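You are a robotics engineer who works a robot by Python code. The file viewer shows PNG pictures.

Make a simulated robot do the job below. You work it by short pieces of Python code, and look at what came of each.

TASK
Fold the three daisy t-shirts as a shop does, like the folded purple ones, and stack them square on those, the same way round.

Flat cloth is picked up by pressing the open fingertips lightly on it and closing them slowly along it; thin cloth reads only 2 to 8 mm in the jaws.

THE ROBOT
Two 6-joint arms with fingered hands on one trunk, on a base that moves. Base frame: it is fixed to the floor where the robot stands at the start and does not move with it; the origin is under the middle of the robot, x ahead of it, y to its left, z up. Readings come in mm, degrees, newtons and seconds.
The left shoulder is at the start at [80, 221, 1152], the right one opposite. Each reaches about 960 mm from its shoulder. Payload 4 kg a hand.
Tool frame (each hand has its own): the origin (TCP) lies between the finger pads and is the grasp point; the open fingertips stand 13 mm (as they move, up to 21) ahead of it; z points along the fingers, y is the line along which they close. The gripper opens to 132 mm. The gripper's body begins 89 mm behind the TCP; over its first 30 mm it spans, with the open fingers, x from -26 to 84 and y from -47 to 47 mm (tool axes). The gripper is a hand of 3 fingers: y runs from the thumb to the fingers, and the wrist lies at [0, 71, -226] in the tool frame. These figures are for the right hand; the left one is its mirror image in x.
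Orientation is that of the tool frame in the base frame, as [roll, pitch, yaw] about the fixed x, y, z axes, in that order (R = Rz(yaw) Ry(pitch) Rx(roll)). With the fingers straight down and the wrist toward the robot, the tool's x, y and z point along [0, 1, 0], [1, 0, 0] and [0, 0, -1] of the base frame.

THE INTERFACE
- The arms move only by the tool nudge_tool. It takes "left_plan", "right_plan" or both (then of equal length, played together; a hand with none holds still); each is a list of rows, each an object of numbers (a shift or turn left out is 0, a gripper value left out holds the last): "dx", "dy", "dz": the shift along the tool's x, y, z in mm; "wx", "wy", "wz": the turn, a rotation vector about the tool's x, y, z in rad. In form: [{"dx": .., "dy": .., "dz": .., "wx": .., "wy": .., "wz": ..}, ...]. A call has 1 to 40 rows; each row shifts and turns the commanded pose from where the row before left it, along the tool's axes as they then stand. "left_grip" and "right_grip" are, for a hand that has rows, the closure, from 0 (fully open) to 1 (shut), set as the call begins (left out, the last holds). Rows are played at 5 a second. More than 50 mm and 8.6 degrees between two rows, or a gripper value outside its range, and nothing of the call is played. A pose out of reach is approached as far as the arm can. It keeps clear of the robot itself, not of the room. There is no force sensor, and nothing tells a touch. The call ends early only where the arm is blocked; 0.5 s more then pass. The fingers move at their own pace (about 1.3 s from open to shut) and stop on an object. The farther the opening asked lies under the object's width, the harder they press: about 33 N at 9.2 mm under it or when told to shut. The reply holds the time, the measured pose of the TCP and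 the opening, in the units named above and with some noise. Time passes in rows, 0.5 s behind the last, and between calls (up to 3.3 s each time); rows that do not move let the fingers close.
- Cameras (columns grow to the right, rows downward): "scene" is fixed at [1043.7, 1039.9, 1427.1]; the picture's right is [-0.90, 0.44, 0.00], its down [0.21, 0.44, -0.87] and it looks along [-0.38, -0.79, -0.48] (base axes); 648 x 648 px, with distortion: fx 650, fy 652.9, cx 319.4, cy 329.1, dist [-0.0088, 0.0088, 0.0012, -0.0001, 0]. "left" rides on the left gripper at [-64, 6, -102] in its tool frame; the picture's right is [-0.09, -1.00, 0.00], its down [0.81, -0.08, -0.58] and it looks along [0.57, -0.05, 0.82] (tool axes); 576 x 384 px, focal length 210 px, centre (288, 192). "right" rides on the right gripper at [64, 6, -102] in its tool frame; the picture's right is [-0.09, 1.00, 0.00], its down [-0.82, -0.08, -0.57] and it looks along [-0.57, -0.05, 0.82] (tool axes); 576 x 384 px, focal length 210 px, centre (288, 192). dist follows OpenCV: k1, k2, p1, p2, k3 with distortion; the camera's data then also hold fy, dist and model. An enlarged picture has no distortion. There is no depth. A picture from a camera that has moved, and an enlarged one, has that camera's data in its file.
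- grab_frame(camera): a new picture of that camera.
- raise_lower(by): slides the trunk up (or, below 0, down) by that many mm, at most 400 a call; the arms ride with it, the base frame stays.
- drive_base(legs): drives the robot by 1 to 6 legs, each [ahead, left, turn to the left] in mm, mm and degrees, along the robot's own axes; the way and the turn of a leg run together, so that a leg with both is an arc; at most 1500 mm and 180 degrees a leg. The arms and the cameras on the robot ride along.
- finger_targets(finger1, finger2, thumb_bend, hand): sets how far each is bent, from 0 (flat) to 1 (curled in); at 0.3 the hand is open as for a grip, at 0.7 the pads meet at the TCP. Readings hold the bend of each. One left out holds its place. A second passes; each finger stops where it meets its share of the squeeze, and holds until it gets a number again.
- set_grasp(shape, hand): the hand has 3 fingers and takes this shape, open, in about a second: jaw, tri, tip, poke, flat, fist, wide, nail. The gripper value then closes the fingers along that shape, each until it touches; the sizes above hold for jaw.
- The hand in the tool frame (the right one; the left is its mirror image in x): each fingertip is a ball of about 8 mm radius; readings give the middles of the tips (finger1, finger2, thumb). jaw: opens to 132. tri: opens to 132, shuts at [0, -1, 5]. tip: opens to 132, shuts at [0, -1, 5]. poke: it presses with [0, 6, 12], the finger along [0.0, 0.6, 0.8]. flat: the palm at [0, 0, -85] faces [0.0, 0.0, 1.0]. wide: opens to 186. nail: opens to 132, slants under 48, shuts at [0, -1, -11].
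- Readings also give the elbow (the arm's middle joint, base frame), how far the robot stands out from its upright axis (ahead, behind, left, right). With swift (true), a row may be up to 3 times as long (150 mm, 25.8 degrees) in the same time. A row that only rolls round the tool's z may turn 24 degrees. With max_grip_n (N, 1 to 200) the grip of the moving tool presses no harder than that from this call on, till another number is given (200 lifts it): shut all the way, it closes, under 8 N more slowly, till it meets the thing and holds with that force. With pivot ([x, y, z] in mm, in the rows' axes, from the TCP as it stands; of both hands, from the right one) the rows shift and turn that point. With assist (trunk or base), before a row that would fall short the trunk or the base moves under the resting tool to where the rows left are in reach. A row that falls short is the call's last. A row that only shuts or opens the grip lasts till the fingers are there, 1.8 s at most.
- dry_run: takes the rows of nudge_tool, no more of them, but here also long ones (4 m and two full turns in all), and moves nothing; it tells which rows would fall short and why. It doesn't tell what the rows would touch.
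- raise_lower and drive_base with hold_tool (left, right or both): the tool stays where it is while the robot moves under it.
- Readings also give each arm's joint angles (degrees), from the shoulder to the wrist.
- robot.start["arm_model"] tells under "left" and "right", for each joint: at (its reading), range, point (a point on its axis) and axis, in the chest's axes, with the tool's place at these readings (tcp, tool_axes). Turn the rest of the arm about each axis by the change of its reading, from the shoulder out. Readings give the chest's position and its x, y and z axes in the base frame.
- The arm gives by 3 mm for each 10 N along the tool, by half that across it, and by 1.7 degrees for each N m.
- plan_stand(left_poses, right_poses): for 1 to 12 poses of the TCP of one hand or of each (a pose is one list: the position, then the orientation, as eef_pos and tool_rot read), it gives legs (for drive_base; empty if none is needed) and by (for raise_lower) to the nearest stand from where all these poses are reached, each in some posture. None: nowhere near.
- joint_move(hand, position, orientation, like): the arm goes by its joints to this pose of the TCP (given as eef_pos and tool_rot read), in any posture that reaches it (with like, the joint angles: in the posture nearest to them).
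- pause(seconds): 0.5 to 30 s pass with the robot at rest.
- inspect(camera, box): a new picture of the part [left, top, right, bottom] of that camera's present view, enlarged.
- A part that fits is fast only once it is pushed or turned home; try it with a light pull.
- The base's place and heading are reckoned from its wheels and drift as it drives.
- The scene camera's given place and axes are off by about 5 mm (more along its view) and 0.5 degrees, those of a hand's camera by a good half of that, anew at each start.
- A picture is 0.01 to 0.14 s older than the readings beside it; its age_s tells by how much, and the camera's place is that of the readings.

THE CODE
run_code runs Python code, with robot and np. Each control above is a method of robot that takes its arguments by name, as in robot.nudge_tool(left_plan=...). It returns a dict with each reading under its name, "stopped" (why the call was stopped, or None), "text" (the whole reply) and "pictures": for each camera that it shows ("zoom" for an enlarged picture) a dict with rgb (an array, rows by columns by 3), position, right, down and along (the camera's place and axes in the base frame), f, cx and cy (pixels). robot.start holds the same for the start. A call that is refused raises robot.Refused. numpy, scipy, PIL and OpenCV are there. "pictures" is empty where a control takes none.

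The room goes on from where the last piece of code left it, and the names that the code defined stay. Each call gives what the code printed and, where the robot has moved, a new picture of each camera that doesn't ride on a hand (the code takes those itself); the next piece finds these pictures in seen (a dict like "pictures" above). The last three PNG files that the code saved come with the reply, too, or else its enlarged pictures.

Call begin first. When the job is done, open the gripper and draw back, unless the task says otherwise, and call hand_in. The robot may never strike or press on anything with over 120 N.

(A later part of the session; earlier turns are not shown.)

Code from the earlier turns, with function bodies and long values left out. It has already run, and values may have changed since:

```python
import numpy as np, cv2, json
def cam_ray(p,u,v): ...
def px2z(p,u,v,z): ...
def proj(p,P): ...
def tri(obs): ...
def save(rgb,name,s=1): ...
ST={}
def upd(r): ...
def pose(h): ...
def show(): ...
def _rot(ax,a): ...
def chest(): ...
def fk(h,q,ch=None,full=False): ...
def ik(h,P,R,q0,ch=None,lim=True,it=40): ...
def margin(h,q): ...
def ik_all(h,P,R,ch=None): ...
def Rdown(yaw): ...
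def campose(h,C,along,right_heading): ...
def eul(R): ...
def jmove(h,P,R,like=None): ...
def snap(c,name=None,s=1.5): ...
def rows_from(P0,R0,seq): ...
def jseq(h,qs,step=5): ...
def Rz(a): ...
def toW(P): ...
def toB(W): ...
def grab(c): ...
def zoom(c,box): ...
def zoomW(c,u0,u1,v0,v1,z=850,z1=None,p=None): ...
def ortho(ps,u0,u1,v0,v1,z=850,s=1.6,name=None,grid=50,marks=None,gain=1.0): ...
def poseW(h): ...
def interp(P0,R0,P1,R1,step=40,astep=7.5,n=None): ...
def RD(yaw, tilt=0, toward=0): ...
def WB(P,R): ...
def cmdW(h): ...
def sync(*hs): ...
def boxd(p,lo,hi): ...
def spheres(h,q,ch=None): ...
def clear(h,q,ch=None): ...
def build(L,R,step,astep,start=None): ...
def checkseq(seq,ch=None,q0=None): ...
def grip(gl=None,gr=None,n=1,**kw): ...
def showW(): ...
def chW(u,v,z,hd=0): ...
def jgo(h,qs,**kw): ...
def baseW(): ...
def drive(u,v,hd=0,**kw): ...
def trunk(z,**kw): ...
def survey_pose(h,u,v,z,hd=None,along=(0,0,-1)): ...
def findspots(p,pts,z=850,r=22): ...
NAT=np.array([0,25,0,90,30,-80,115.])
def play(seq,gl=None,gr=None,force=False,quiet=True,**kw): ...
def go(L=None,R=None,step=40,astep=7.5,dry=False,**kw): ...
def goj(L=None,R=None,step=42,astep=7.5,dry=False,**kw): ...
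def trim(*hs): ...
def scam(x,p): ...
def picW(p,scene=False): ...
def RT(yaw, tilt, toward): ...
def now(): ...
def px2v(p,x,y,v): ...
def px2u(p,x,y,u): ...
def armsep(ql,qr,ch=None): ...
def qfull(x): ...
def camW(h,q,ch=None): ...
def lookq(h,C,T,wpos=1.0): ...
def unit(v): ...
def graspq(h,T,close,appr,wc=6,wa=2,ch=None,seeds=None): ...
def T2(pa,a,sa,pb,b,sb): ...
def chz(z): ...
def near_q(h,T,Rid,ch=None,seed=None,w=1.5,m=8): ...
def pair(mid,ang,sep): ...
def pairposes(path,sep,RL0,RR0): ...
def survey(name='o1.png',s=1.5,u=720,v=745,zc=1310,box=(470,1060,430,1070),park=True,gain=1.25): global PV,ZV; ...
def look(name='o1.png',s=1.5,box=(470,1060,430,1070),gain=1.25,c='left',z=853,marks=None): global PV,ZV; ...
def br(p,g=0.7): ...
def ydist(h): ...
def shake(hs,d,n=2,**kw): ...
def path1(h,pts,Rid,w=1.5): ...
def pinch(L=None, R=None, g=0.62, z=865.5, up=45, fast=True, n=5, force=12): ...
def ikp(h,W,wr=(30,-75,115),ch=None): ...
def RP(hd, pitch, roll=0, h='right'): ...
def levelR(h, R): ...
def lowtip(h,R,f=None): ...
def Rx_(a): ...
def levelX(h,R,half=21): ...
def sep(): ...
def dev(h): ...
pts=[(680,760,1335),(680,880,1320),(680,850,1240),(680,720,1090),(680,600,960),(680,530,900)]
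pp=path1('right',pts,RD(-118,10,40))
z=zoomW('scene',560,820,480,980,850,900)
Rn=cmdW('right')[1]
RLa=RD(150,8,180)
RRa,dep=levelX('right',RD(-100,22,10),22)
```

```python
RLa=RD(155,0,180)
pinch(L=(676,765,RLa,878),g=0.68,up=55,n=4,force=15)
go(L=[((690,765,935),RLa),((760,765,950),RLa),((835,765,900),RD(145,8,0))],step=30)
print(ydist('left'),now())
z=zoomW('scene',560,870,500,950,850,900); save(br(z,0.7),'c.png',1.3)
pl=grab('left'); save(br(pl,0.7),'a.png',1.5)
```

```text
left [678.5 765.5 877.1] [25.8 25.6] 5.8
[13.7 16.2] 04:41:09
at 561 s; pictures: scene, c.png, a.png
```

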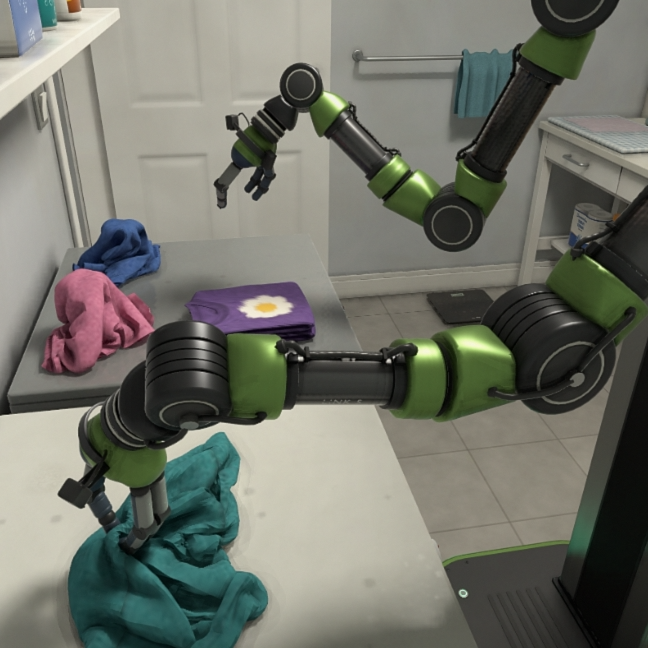

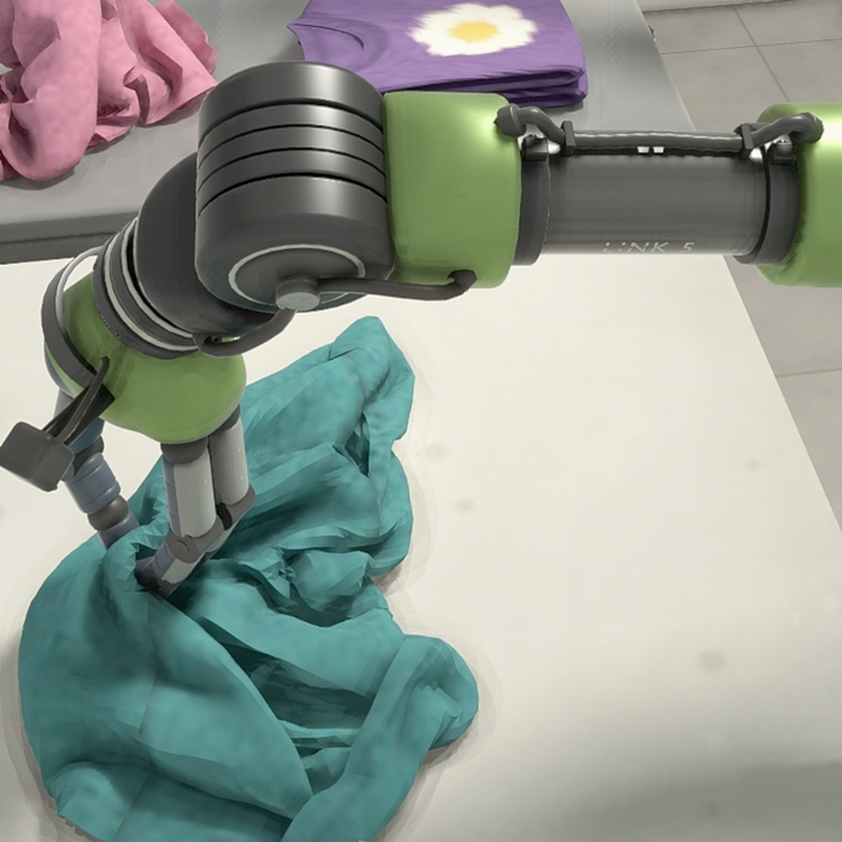

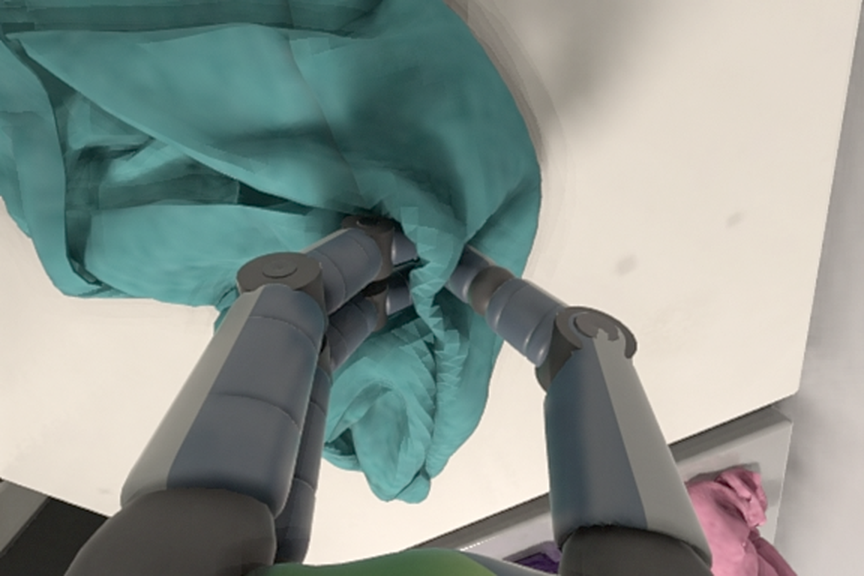

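```python
goj(R=((640,700,1000),RD(-85,25,15)),gr=0.1,step=48,astep=8.3)
pr=grab('right'); save(br(pr,0.7),'a.png',2)
ortho([pr],560,880,520,940,z=868,s=2.6,name='o1.png',grid=25,gain=1.4)
```

```text
at 565 s; pictures: scene, a.png, o1.png
```

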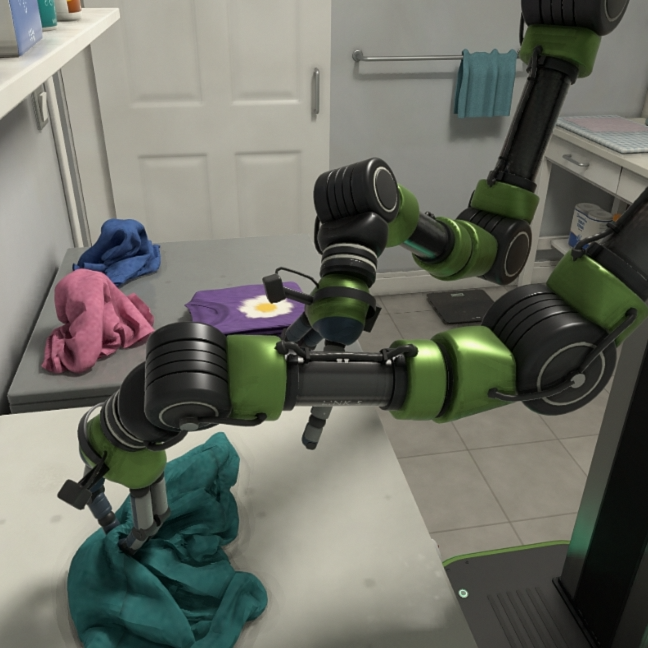

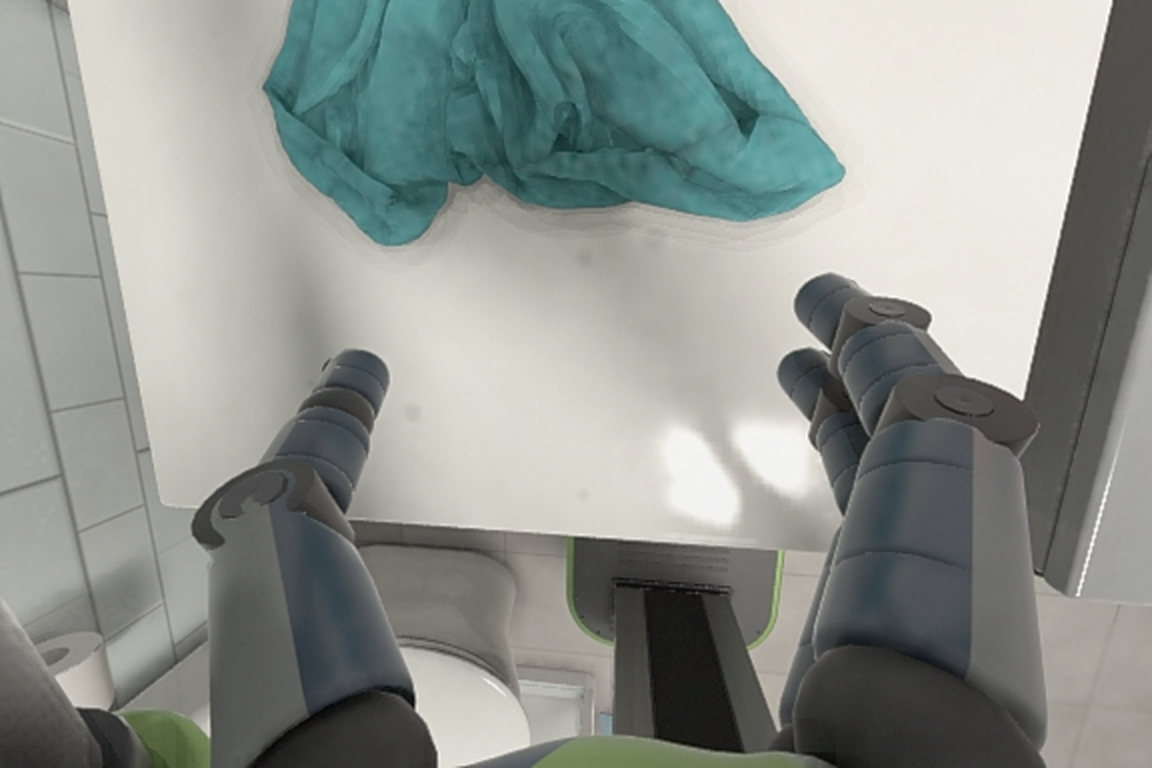

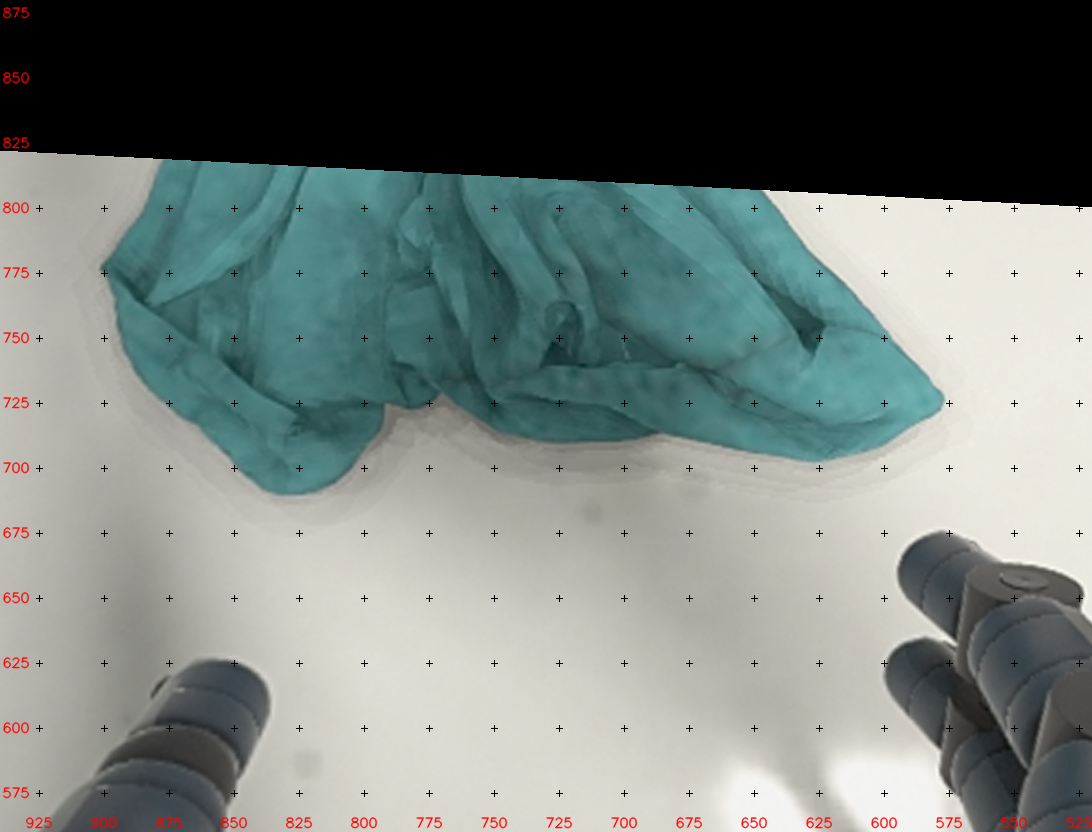

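```python
RRa,dep=levelX('right',RD(-85,24,30),22)
qr=ik('right',*WB((724,728,868),RRa),NAT)[0]
print(armsep(np.array(ST['left_joint angles']),qr),dep)
go(R=[((715,724,930),RRa)],gr=0.72)
go(R=[((724,728,851+dep+4),RRa)],step=18)
grip(gr=1.0,n=4,max_grip_n=20)
print(ydist('right'))
go(R=[((715,728,890),RRa),((620,728,895),RRa)],step=25)
print(sep(),dev('right'),ydist('right'),now())
z=zoomW('scene',560,870,500,950,850,900); save(br(z,0.7),'c.png',1.3)
pr=grab('right'); save(br(pr,0.7),'a.png',1.5)
pl=grab('left'); save(br(pl,0.7),'b.png',1.5)
```

```text
(-7, 'fore/wrist') 13.776564585833803
[16.6 14.4]
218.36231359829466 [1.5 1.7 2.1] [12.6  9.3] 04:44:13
at 572 s; pictures: scene, c.png, a.png, b.png
```

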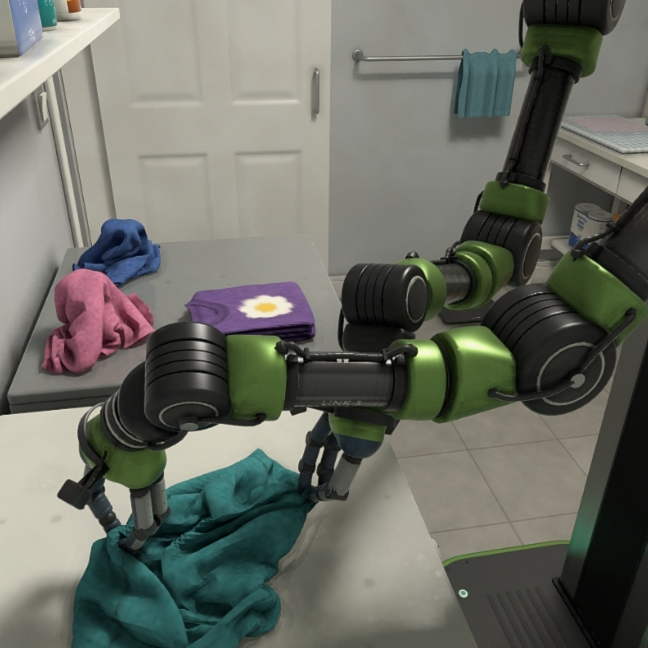

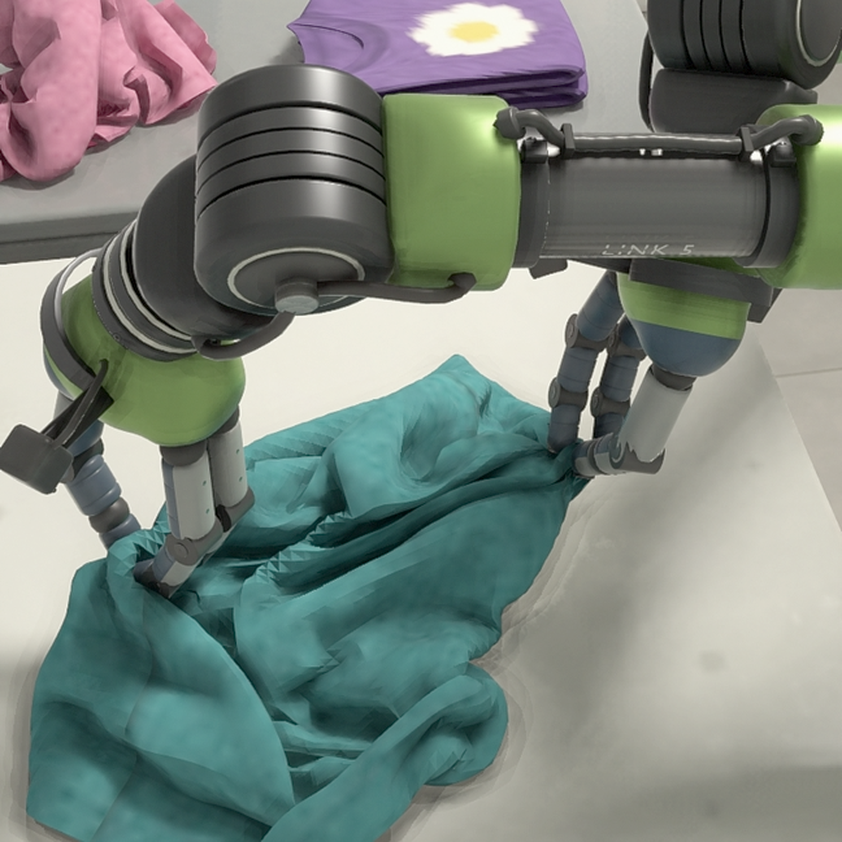

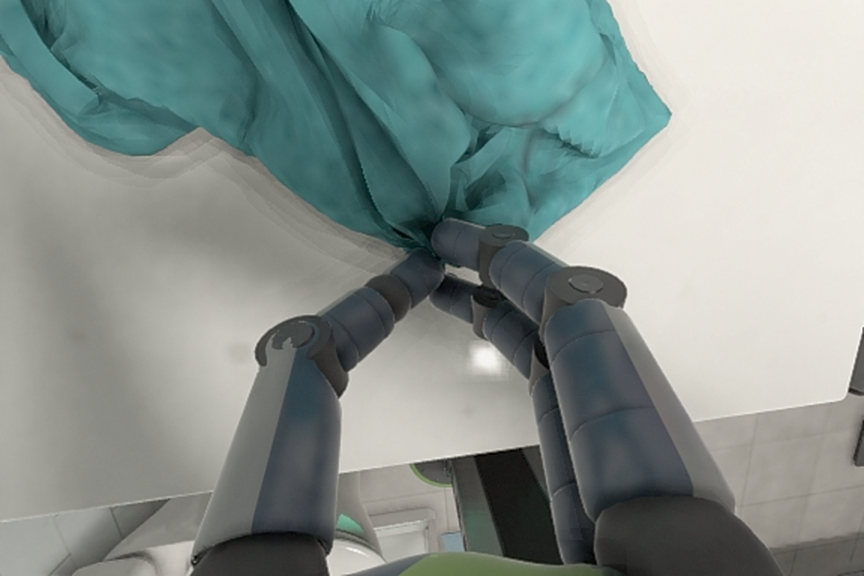

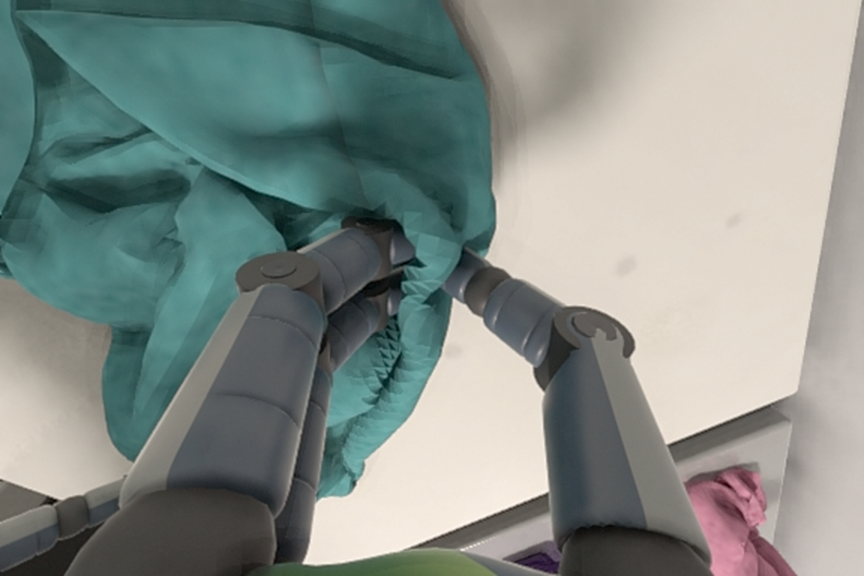

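```python
RLb=cmdW('left')[1]
go(L=[((850,768,890),RLb)],R=[((590,722,885),RRa)],step=20)
print(sep(),dev('right'),ydist('right'),ydist('left'))
grip(gl=0.55,gr=0.6,n=2)
go(L=[((860,770,960),RLb)],R=[((580,720,960),RRa)],step=30)
trunk(1470)
survey(u=720,v=745,box=(500,950,500,1000),s=2.2)
print(now())
```

```text
262.0713834053615 [1.3 3.1 0.6] [12.6  8. ] [11.4 12.3]
right hand would fall short: row 2, 3 (row 2: the arm would meet the other arm; short by 19.0 mm and 0.0 degrees; the last pose is in reach with the trunk moved by 100.0 mm; with assist the robot looks for a place from which the rows are in reach)
left fingertips at the last pose, as now bent (base frame): [[1028.0, 540.0, 951.0], [1008.0, 525.0, 949.0], [1065.0, 473.0, 960.0]]
right fingertips at the last pose, as now bent (base frame): [[760.0, 498.0, 964.0], [738.0, 504.0, 956.0], [768.0, 567.0, 952.0]]
Traceback (most recent call last):
  File "code134", line 5, in <module>
    go(L=[((860,770,960),RLb)],R=[((580,720,960),RRa)],step=30)
    ~~^^^^^^^^^^^^^^^^^^^^^^^^^^^^^^^^^^^^^^^^^^^^^^^^^^^^^^^^^
  File "code19", line 27, in go
    return play(seq,**kw)
  File "code19", line 12, in play
    if 'fall short' in t: print(t);raise RuntimeError('not played')
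                                   ^^^^^^^^^^^^^^^^^^^^^^^^^^^^^^^^
RuntimeError: not played
at 575 s; pictures: scene
```

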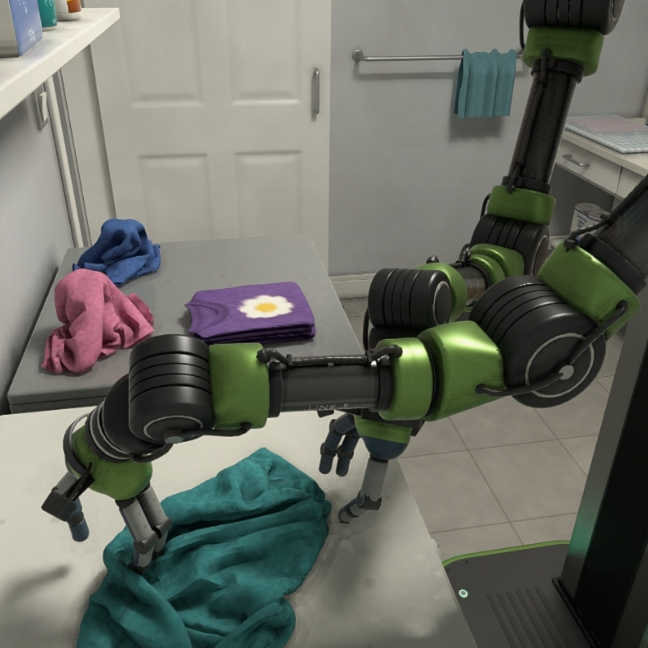

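```python
trunk(1470)
go(R=[((570,620,980),RRa)],step=40)
survey(u=720,v=745,box=(500,950,500,1000),s=2.2)
print(now())
```

```text
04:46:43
at 583 s; pictures: scene, o1.png
```

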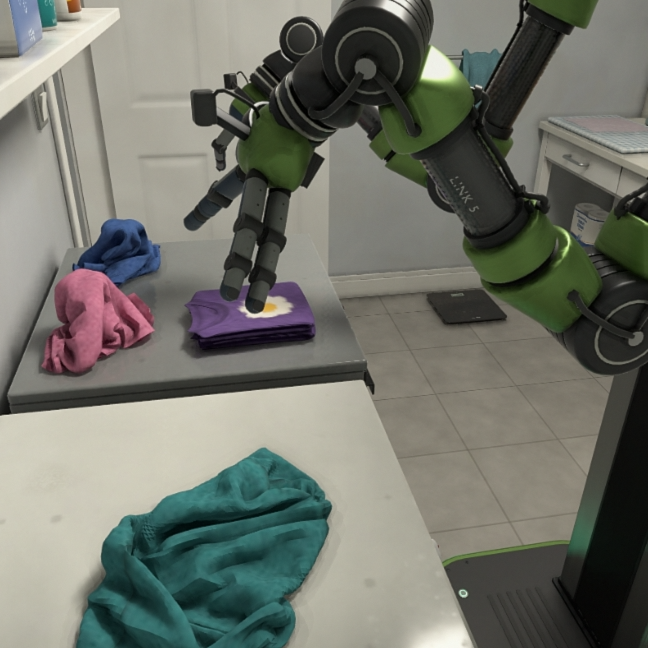

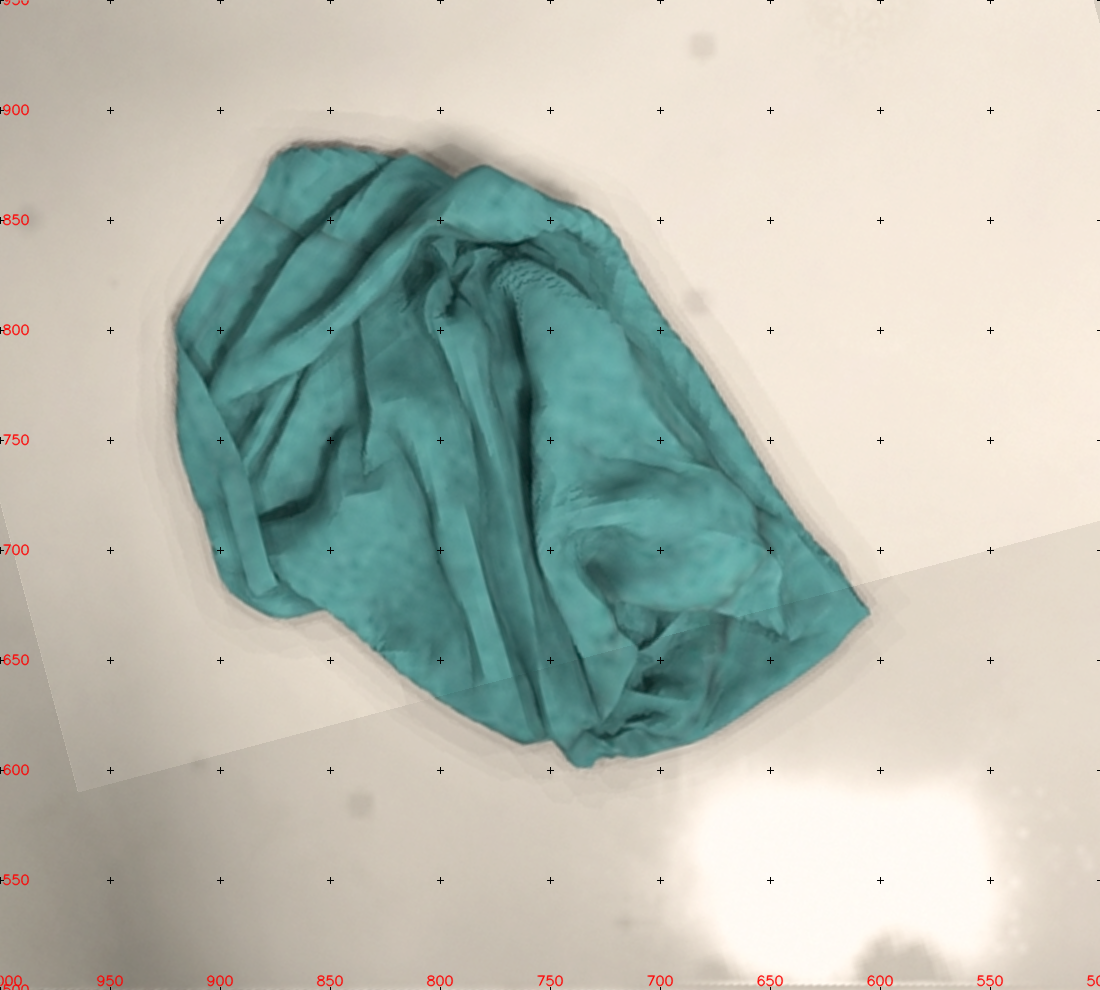

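```python
z1=zoomW('left',590,770,590,780,860,870); 
ortho([z1],590,770,590,780,z=865,s=5.5,name='a.png',grid=25,gain=1.5)
z2=zoomW('left',720,900,690,930,860,870); 
ortho([z2],720,900,690,930,z=865,s=4.8,name='b.png',grid=25,gain=1.5)
z3=zoomW('scene',590,780,590,780,850,890); save(br(z3,0.65),'c.png',1.5)
```

```text
at 583 s; pictures: a.png, b.png, c.png
```

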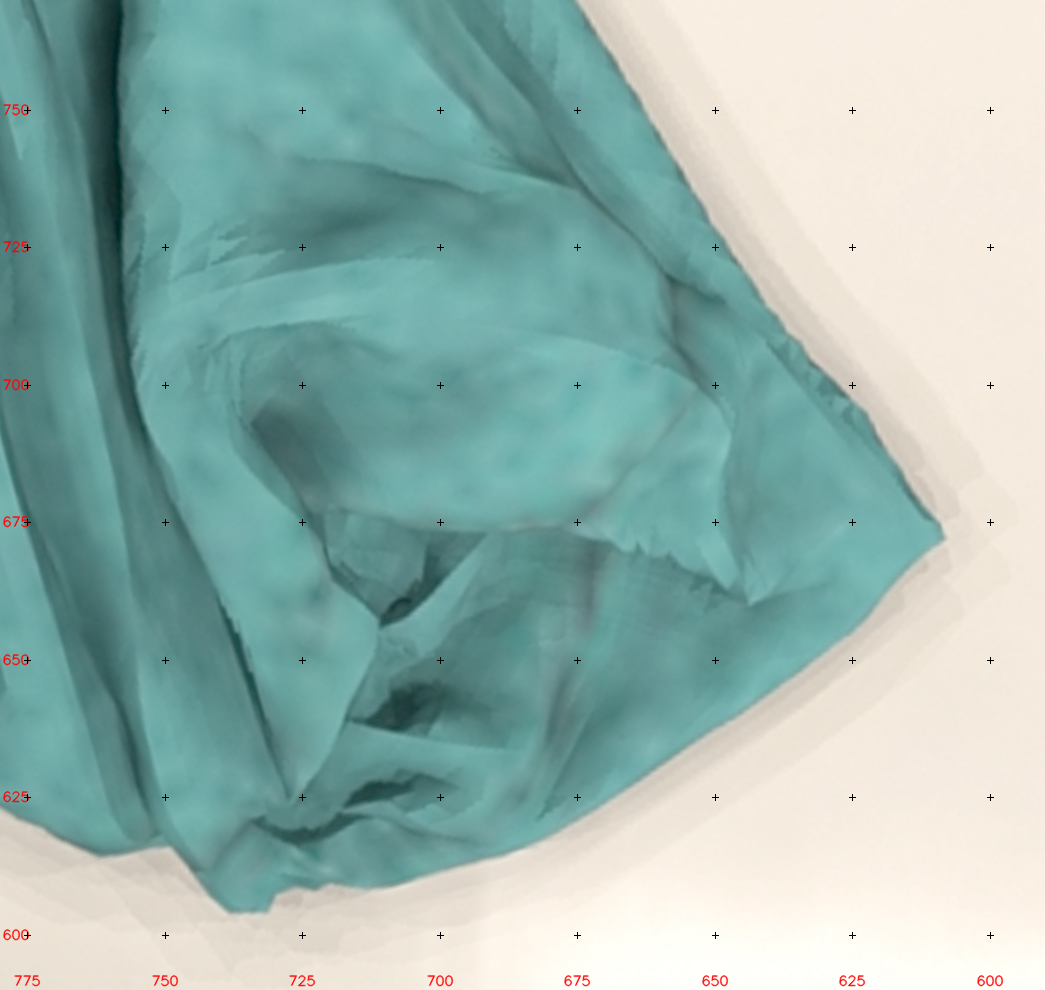

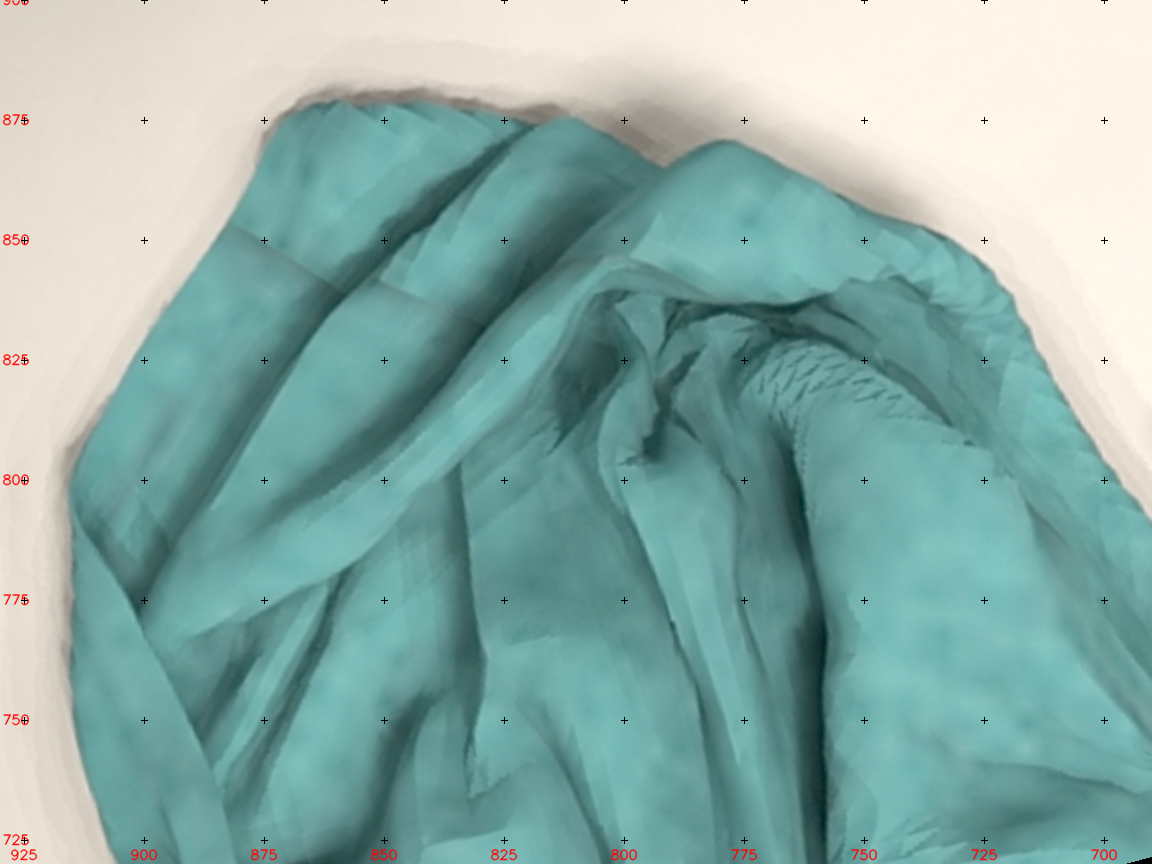

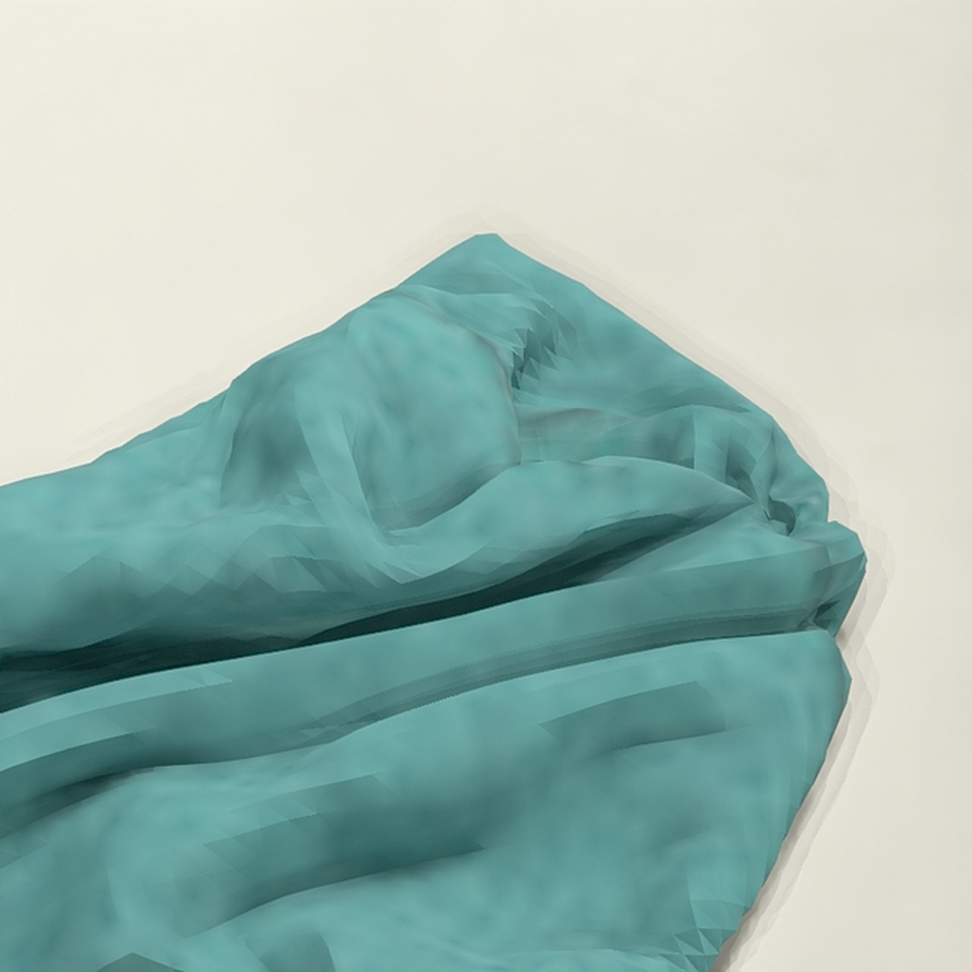

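```python
upd(robot.set_grasp(shape='jaw',hand='left'))
trunk(1380)
RLa=RD(105,0,0)
for tilt in (25,35):
    RRa,dep=levelX('right',RD(-48,tilt,42),26)
    ql,el=ik('left',*WB((862,858,867),RLa),NAT); qr,er=ik('right',*WB((692,868,867),RRa),NAT)
    print(ql,el,qr,er,armsep(ql,qr),dep)
```

```text
[ 12.3  66.    0.    2.   41.3 -71.4  78. ] 0.0991626450944104 [-42.6  49.4   0.   31.7  37.2 -61.6  70.9] 1.7783925790842638e-05 (29, 'fore/wrist') 14.039193518197738
[ 12.3  66.    0.    2.   41.3 -71.4  78. ] 0.0991626450944104 [-43.9  39.2   0.   47.6  34.4 -56.2  71. ] 2.531997339859625e-05 (61, 'fore/wrist') 14.531830188359484
at 586 s; pictures: scene
```

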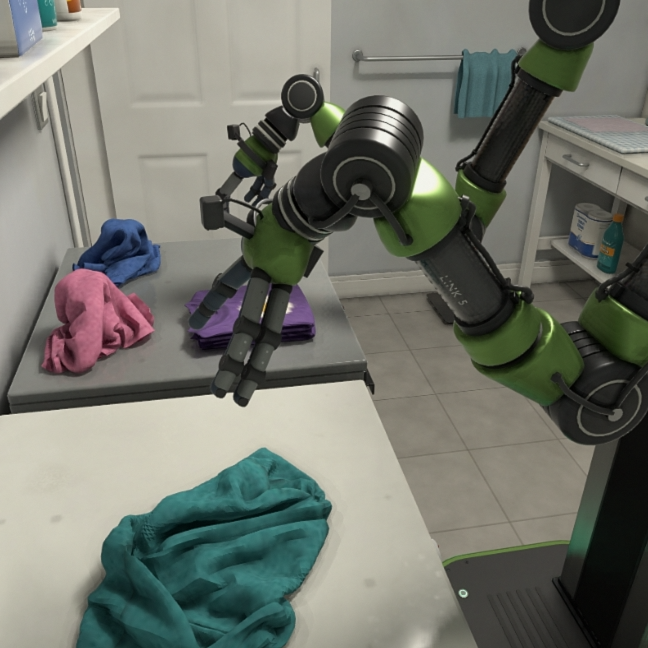

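```python
RLa,depL=levelX('left',RD(122,12,15),26)
RRa,dep=levelX('right',RD(-48,30,42),26)
ql,el=ik('left',*WB((860,858,867),RLa),NAT); qr,er=ik('right',*WB((692,866,867),RRa),NAT)
print(ql,el,qr,er,armsep(ql,qr),depL,dep)
assert armsep(ql,qr)[0]>15
pinch(L=(860,858,RLa,851+depL+2.5),R=(692,866,RRa,851+dep+2.5),g=0.68,up=55,n=4,force=25)
print(now())
```

```text
[  9.1  43.5   0.   45.3  31.2 -66.8 102.5] 7.022472286445939e-06 [-43.   43.1   0.   42.1  35.7 -60.1  71.5] 0.00011571409614020391 (-30, 'fore/wrist') 12.92080154332999 14.326752633337906
Traceback (most recent call last):
  File "code138", line 5, in <module>
    assert armsep(ql,qr)[0]>15
           ^^^^^^^^^^^^^^^^^^^
AssertionError
at 586 s; pictures: none, as the robot has not moved
```

```python
res=[]
for yl,tl,twl in [(110,8,15),(105,10,15),(115,5,20),(130,15,-50),(140,20,-70),(100,15,10)]:
    for yr,tr,twr in [(-48,35,42),(-40,42,50),(-48,45,42)]:
        A,da=levelX('left',RD(yl,tl,twl),26); B,db=levelX('right',RD(yr,tr,twr),26)
        ql,el=ik('left',*WB((860,858,867),A),NAT); qr,er=ik('right',*WB((692,866,867),B),NAT)
        print((yl,tl,twl),(yr,tr,twr),round(el,4),round(er,4),ql[[3,4,5]].round(),armsep(ql,qr))
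```

```text
(110, 8, 15) (-48, 35, 42) 0.0 0.0 [ 32.  37. -72.] (11, 'fore/wrist')
(110, 8, 15) (-40, 42, 50) 0.0 0.0 [ 32.  37. -72.] (38, 'fore/wrist')
(110, 8, 15) (-48, 45, 42) 0.0 0.0 [ 32.  37. -72.] (32, 'fore/wrist')
(105, 10, 15) (-48, 35, 42) 0.0 0.0 [ 34.  37. -75.] (8, 'fore/wrist')
(105, 10, 15) (-40, 42, 50) 0.0 0.0 [ 34.  37. -75.] (35, 'fore/wrist')
(105, 10, 15) (-48, 45, 42) 0.0 0.0 [ 34.  37. -75.] (28, 'fore/wrist')
(115, 5, 20) (-48, 35, 42) 0.0001 0.0 [ 26.  38. -70.] (21, 'fore/wrist')
(115, 5, 20) (-40, 42, 50) 0.0001 0.0 [ 26.  38. -70.] (47, 'fore/wrist')
(115, 5, 20) (-48, 45, 42) 0.0001 0.0 [ 26.  38. -70.] (44, 'fore/wrist')
(130, 15, -50) (-48, 35, 42) 0.0 0.0 [ 22.  38. -63.] (27, 'fore/wrist')
(130, 15, -50) (-40, 42, 50) 0.0 0.0 [ 22.  38. -63.] (54, 'fore/wrist')
(130, 15, -50) (-48, 45, 42) 0.0 0.0 [ 22.  38. -63.] (51, 'fore/wrist')
(140, 20, -70) (-48, 35, 42) 0.1008 0.0 [  2.  39. -58.] (62, 'fore/wrist')
(140, 20, -70) (-40, 42, 50) 0.1008 0.0 [  2.  39. -58.] (90, 'fore/wrist')
(140, 20, -70) (-48, 45, 42) 0.1008 0.0 [  2.  39. -58.] (96, 'fore/cam')
(100, 15, 10) (-48, 35, 42) 0.0 0.0 [ 43.  37. -76.] (-5, 'fore/wrist')
(100, 15, 10) (-40, 42, 50) 0.0 0.0 [ 43.  37. -76.] (22, 'fore/wrist')
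(100, 15, 10) (-48, 45, 42) 0.0 0.0 [ 43.  37. -76.] (14, 'fore/wrist')
at 586 s; pictures: none, as the robot has not moved
```

```python
RLa,depL=levelX('left',RD(115,6,20),26)
RRa,dep=levelX('right',RD(-40,40,50),26)
pinch(L=(860,858,RLa,851+depL+2.5),R=(694,866,RRa,851+dep+2.5),g=0.68,up=55,n=4,force=25)
print(now())
# plan: lift, swing the pair so that it lies along v
def nq(h,P,R,seed=None):
    q,Rr,e,a=near_q(h,P,R,None,seed); return q,Rr,e,a
way=[((850,858,940),(690,860,940)),((780,880,1040),(660,760,1040)),((680,860,1130),(660,660,1130))]
sl=sr=None;LL=[];RR=[]
for k,(a,b) in enumerate(way):
    f=[0,0.5,1][k]
    sl,A,e1,_=nq('left',a,RD(115,6+24*f,0),sl); sr,B,e2,_=nq('right',b,RD(-40-30*f,40-10*f,50-35*f),sr)
    print(e1,e2,armsep(sl,sr)); LL.append((a,A)); RR.append((b,B))
go(L=LL,R=RR,step=45,astep=8)
print(ydist('left'),ydist('right'),sep(),now())
```

```text
left [861.6 857.3 866. ] [27.5 28.6] 12.0
right [696.2 866.6 869.3] [24.9 34.3] 13.9
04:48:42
1.2424363411934355e-05 6.146842368716578e-05 (22, 'fore/cam')
2.5871839919247746e-05 1.971832485326048e-05 (66, 'hand/cam')
4.279509267281577e-05 3.2603825773295845e-05 (91, 'thumb/thumb')
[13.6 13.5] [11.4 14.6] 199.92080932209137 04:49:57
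at 599 s; pictures: scene
```

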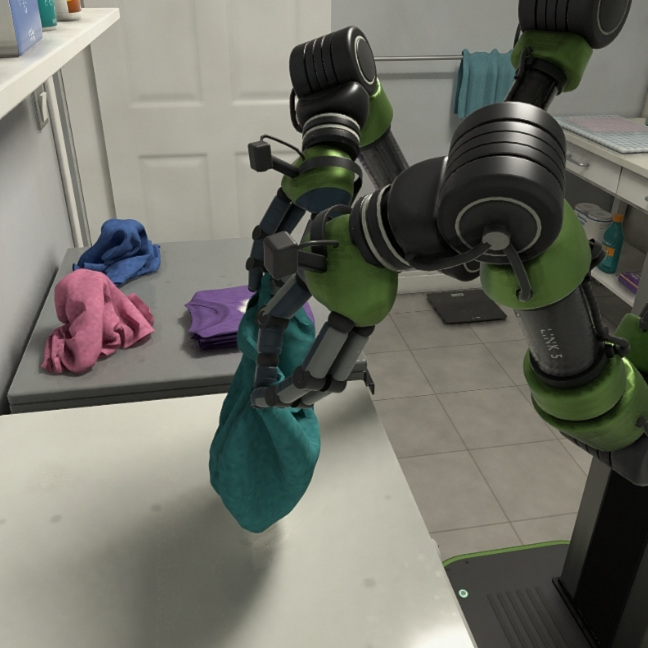

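```python
trunk(1560)
showW()
def pairgo(a,b,Ra,Rb,**kw):
    sl,A,e1,_=near_q('left',a,Ra); sr,B,e2,_=near_q('right',b,Rb)
    s=armsep(sl,sr); print('pair',round(e1,1),round(e2,1),s); assert s[0]>10 and e1<2 and e2<2
    return go(L=[(a,A)],R=[(b,B)],**kw)
pairgo((625,850,1310),(745,690,1310),RD(115,40,0),RD(-70,30,15),step=45,astep=8)
shake(['left','right'],(0,0,-70),2)
print(ydist('left'),ydist('right'),sep(),now())
z=zoomW('scene',580,790,660,880,880,1330); save(br(z,0.7),'c.png',1.5)
```

```text
left [ 679.5  861.8 1306.1] cmd [ 679.5  861.8 1306.1] yaw 112 z [ 50.   0. -86.] gap 0.0 q [  22.   21.  126.   52. -104.  117.]
right [ 660.1  661.9 1306.3] cmd [ 660.1  661.9 1306.3] yaw -71 z [ 49.  12. -87.] gap 0.0 q [ -30.   30.  113.   33. -105.  109.]
t 602.6 base [ 94.  557.2] 0.1 chest z 1558.1
pair 0.0 0.0 (86, 'thumb/hand')
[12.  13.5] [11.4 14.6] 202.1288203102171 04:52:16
at 607 s; pictures: scene, c.png
```

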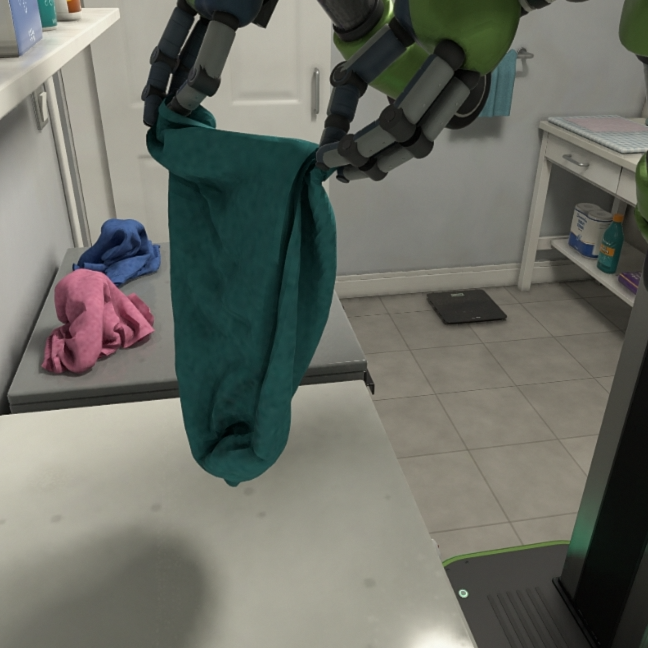

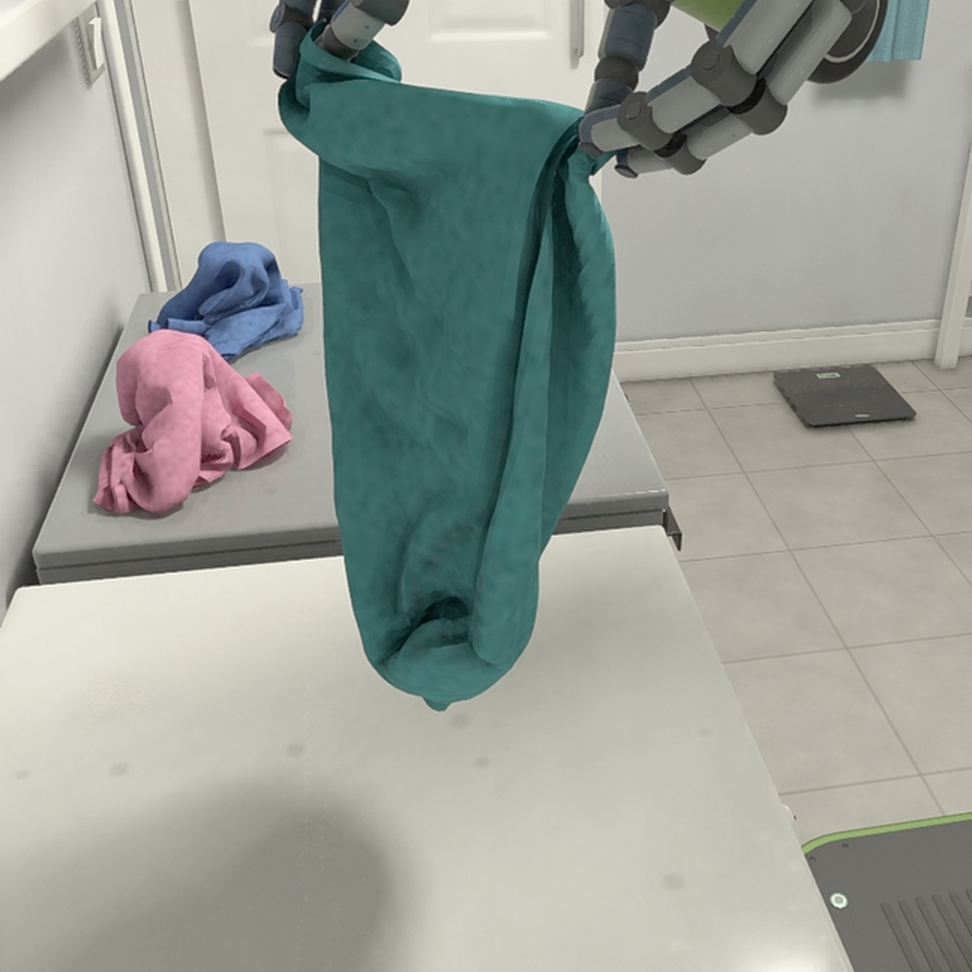

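```python
pairgo((690,870,1310),(680,670,1310),RD(115,35,0),RD(-70,35,15),step=45,astep=8)
pairgo((755,835,1300),(600,705,1300),RD(115,25,0),RD(-65,45,30),step=45,astep=8)
print(ydist('left'),ydist('right'),sep(),now())
z=zoomW('scene',580,790,660,880,880,1330); save(br(z,0.7),'c.png',1.5)
```

```text
pair 0.0 0.0 (88, 'thumb/thumb')
pair 0.0 0.0 (69, 'fore/thumb')
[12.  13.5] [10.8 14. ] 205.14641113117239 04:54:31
at 612 s; pictures: scene, c.png
```

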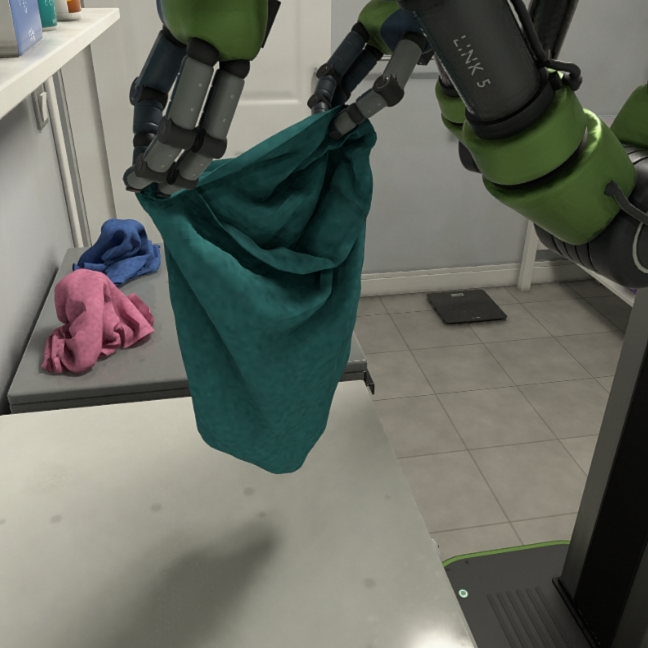

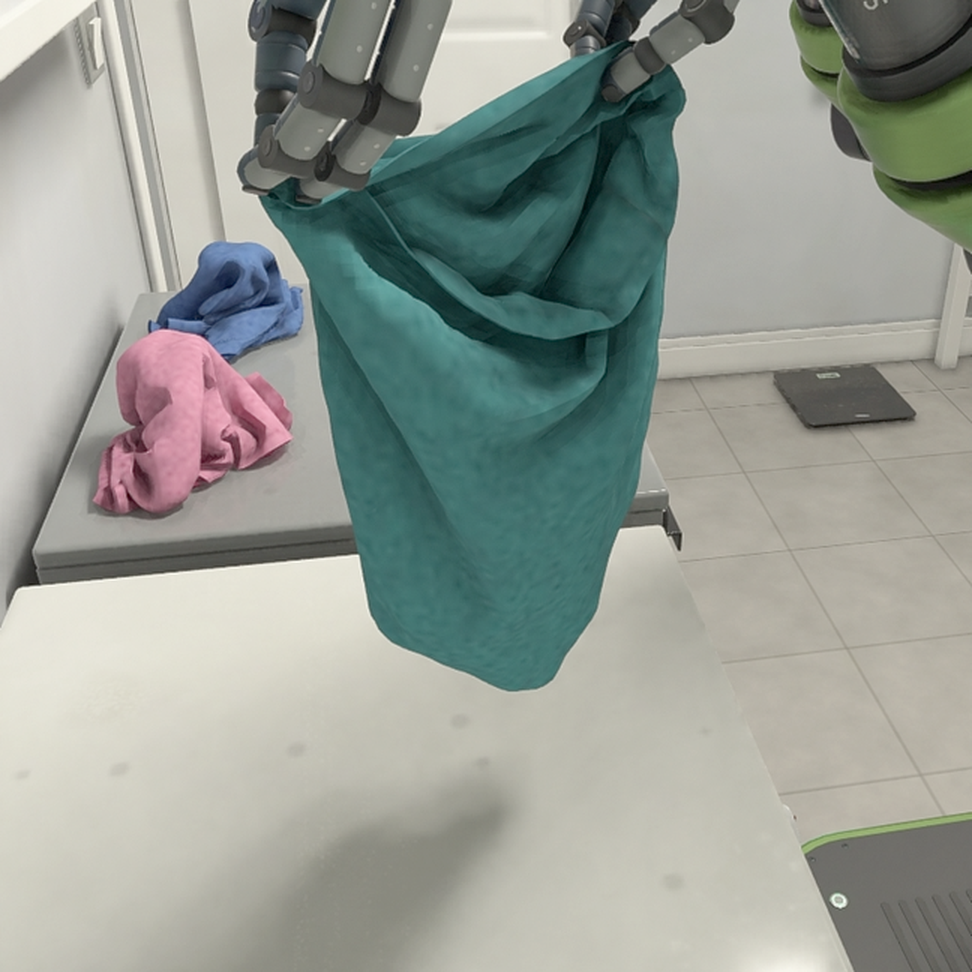

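```python
pairgo((700,850,1290),(700,670,1290),RD(115,30,0),RD(-70,30,15),step=45,astep=8)
trunk(1400)
showW()
pl=grab('left'); pr=grab('right')
save(np.hstack([br(pl,0.7),br(pr,0.7)]),'a.png',1.4)
z=zoomW('scene',580,820,640,880,850,1150); save(br(z,0.7),'c.png',1.3)
print(now())
```

```text
pair 0.0 0.0 (65, 'thumb/thumb')
left [ 701.9  849.8 1132.9] cmd [ 701.9  849.8 1132.9] yaw 112 z [ 50.   0. -87.] gap 0.0 q [  19.   21.  122.   50. -100.  115.]
right [ 700.   669.6 1132.7] cmd [ 700.   669.6 1132.7] yaw -70 z [ 48.  14. -87.] gap 0.0 q [ -28.   33.  105.   34. -100.  105.]
t 616.8 base [ 94.  557.2] 0.1 chest z 1402.5
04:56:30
at 617 s; pictures: scene, a.png, c.png
```

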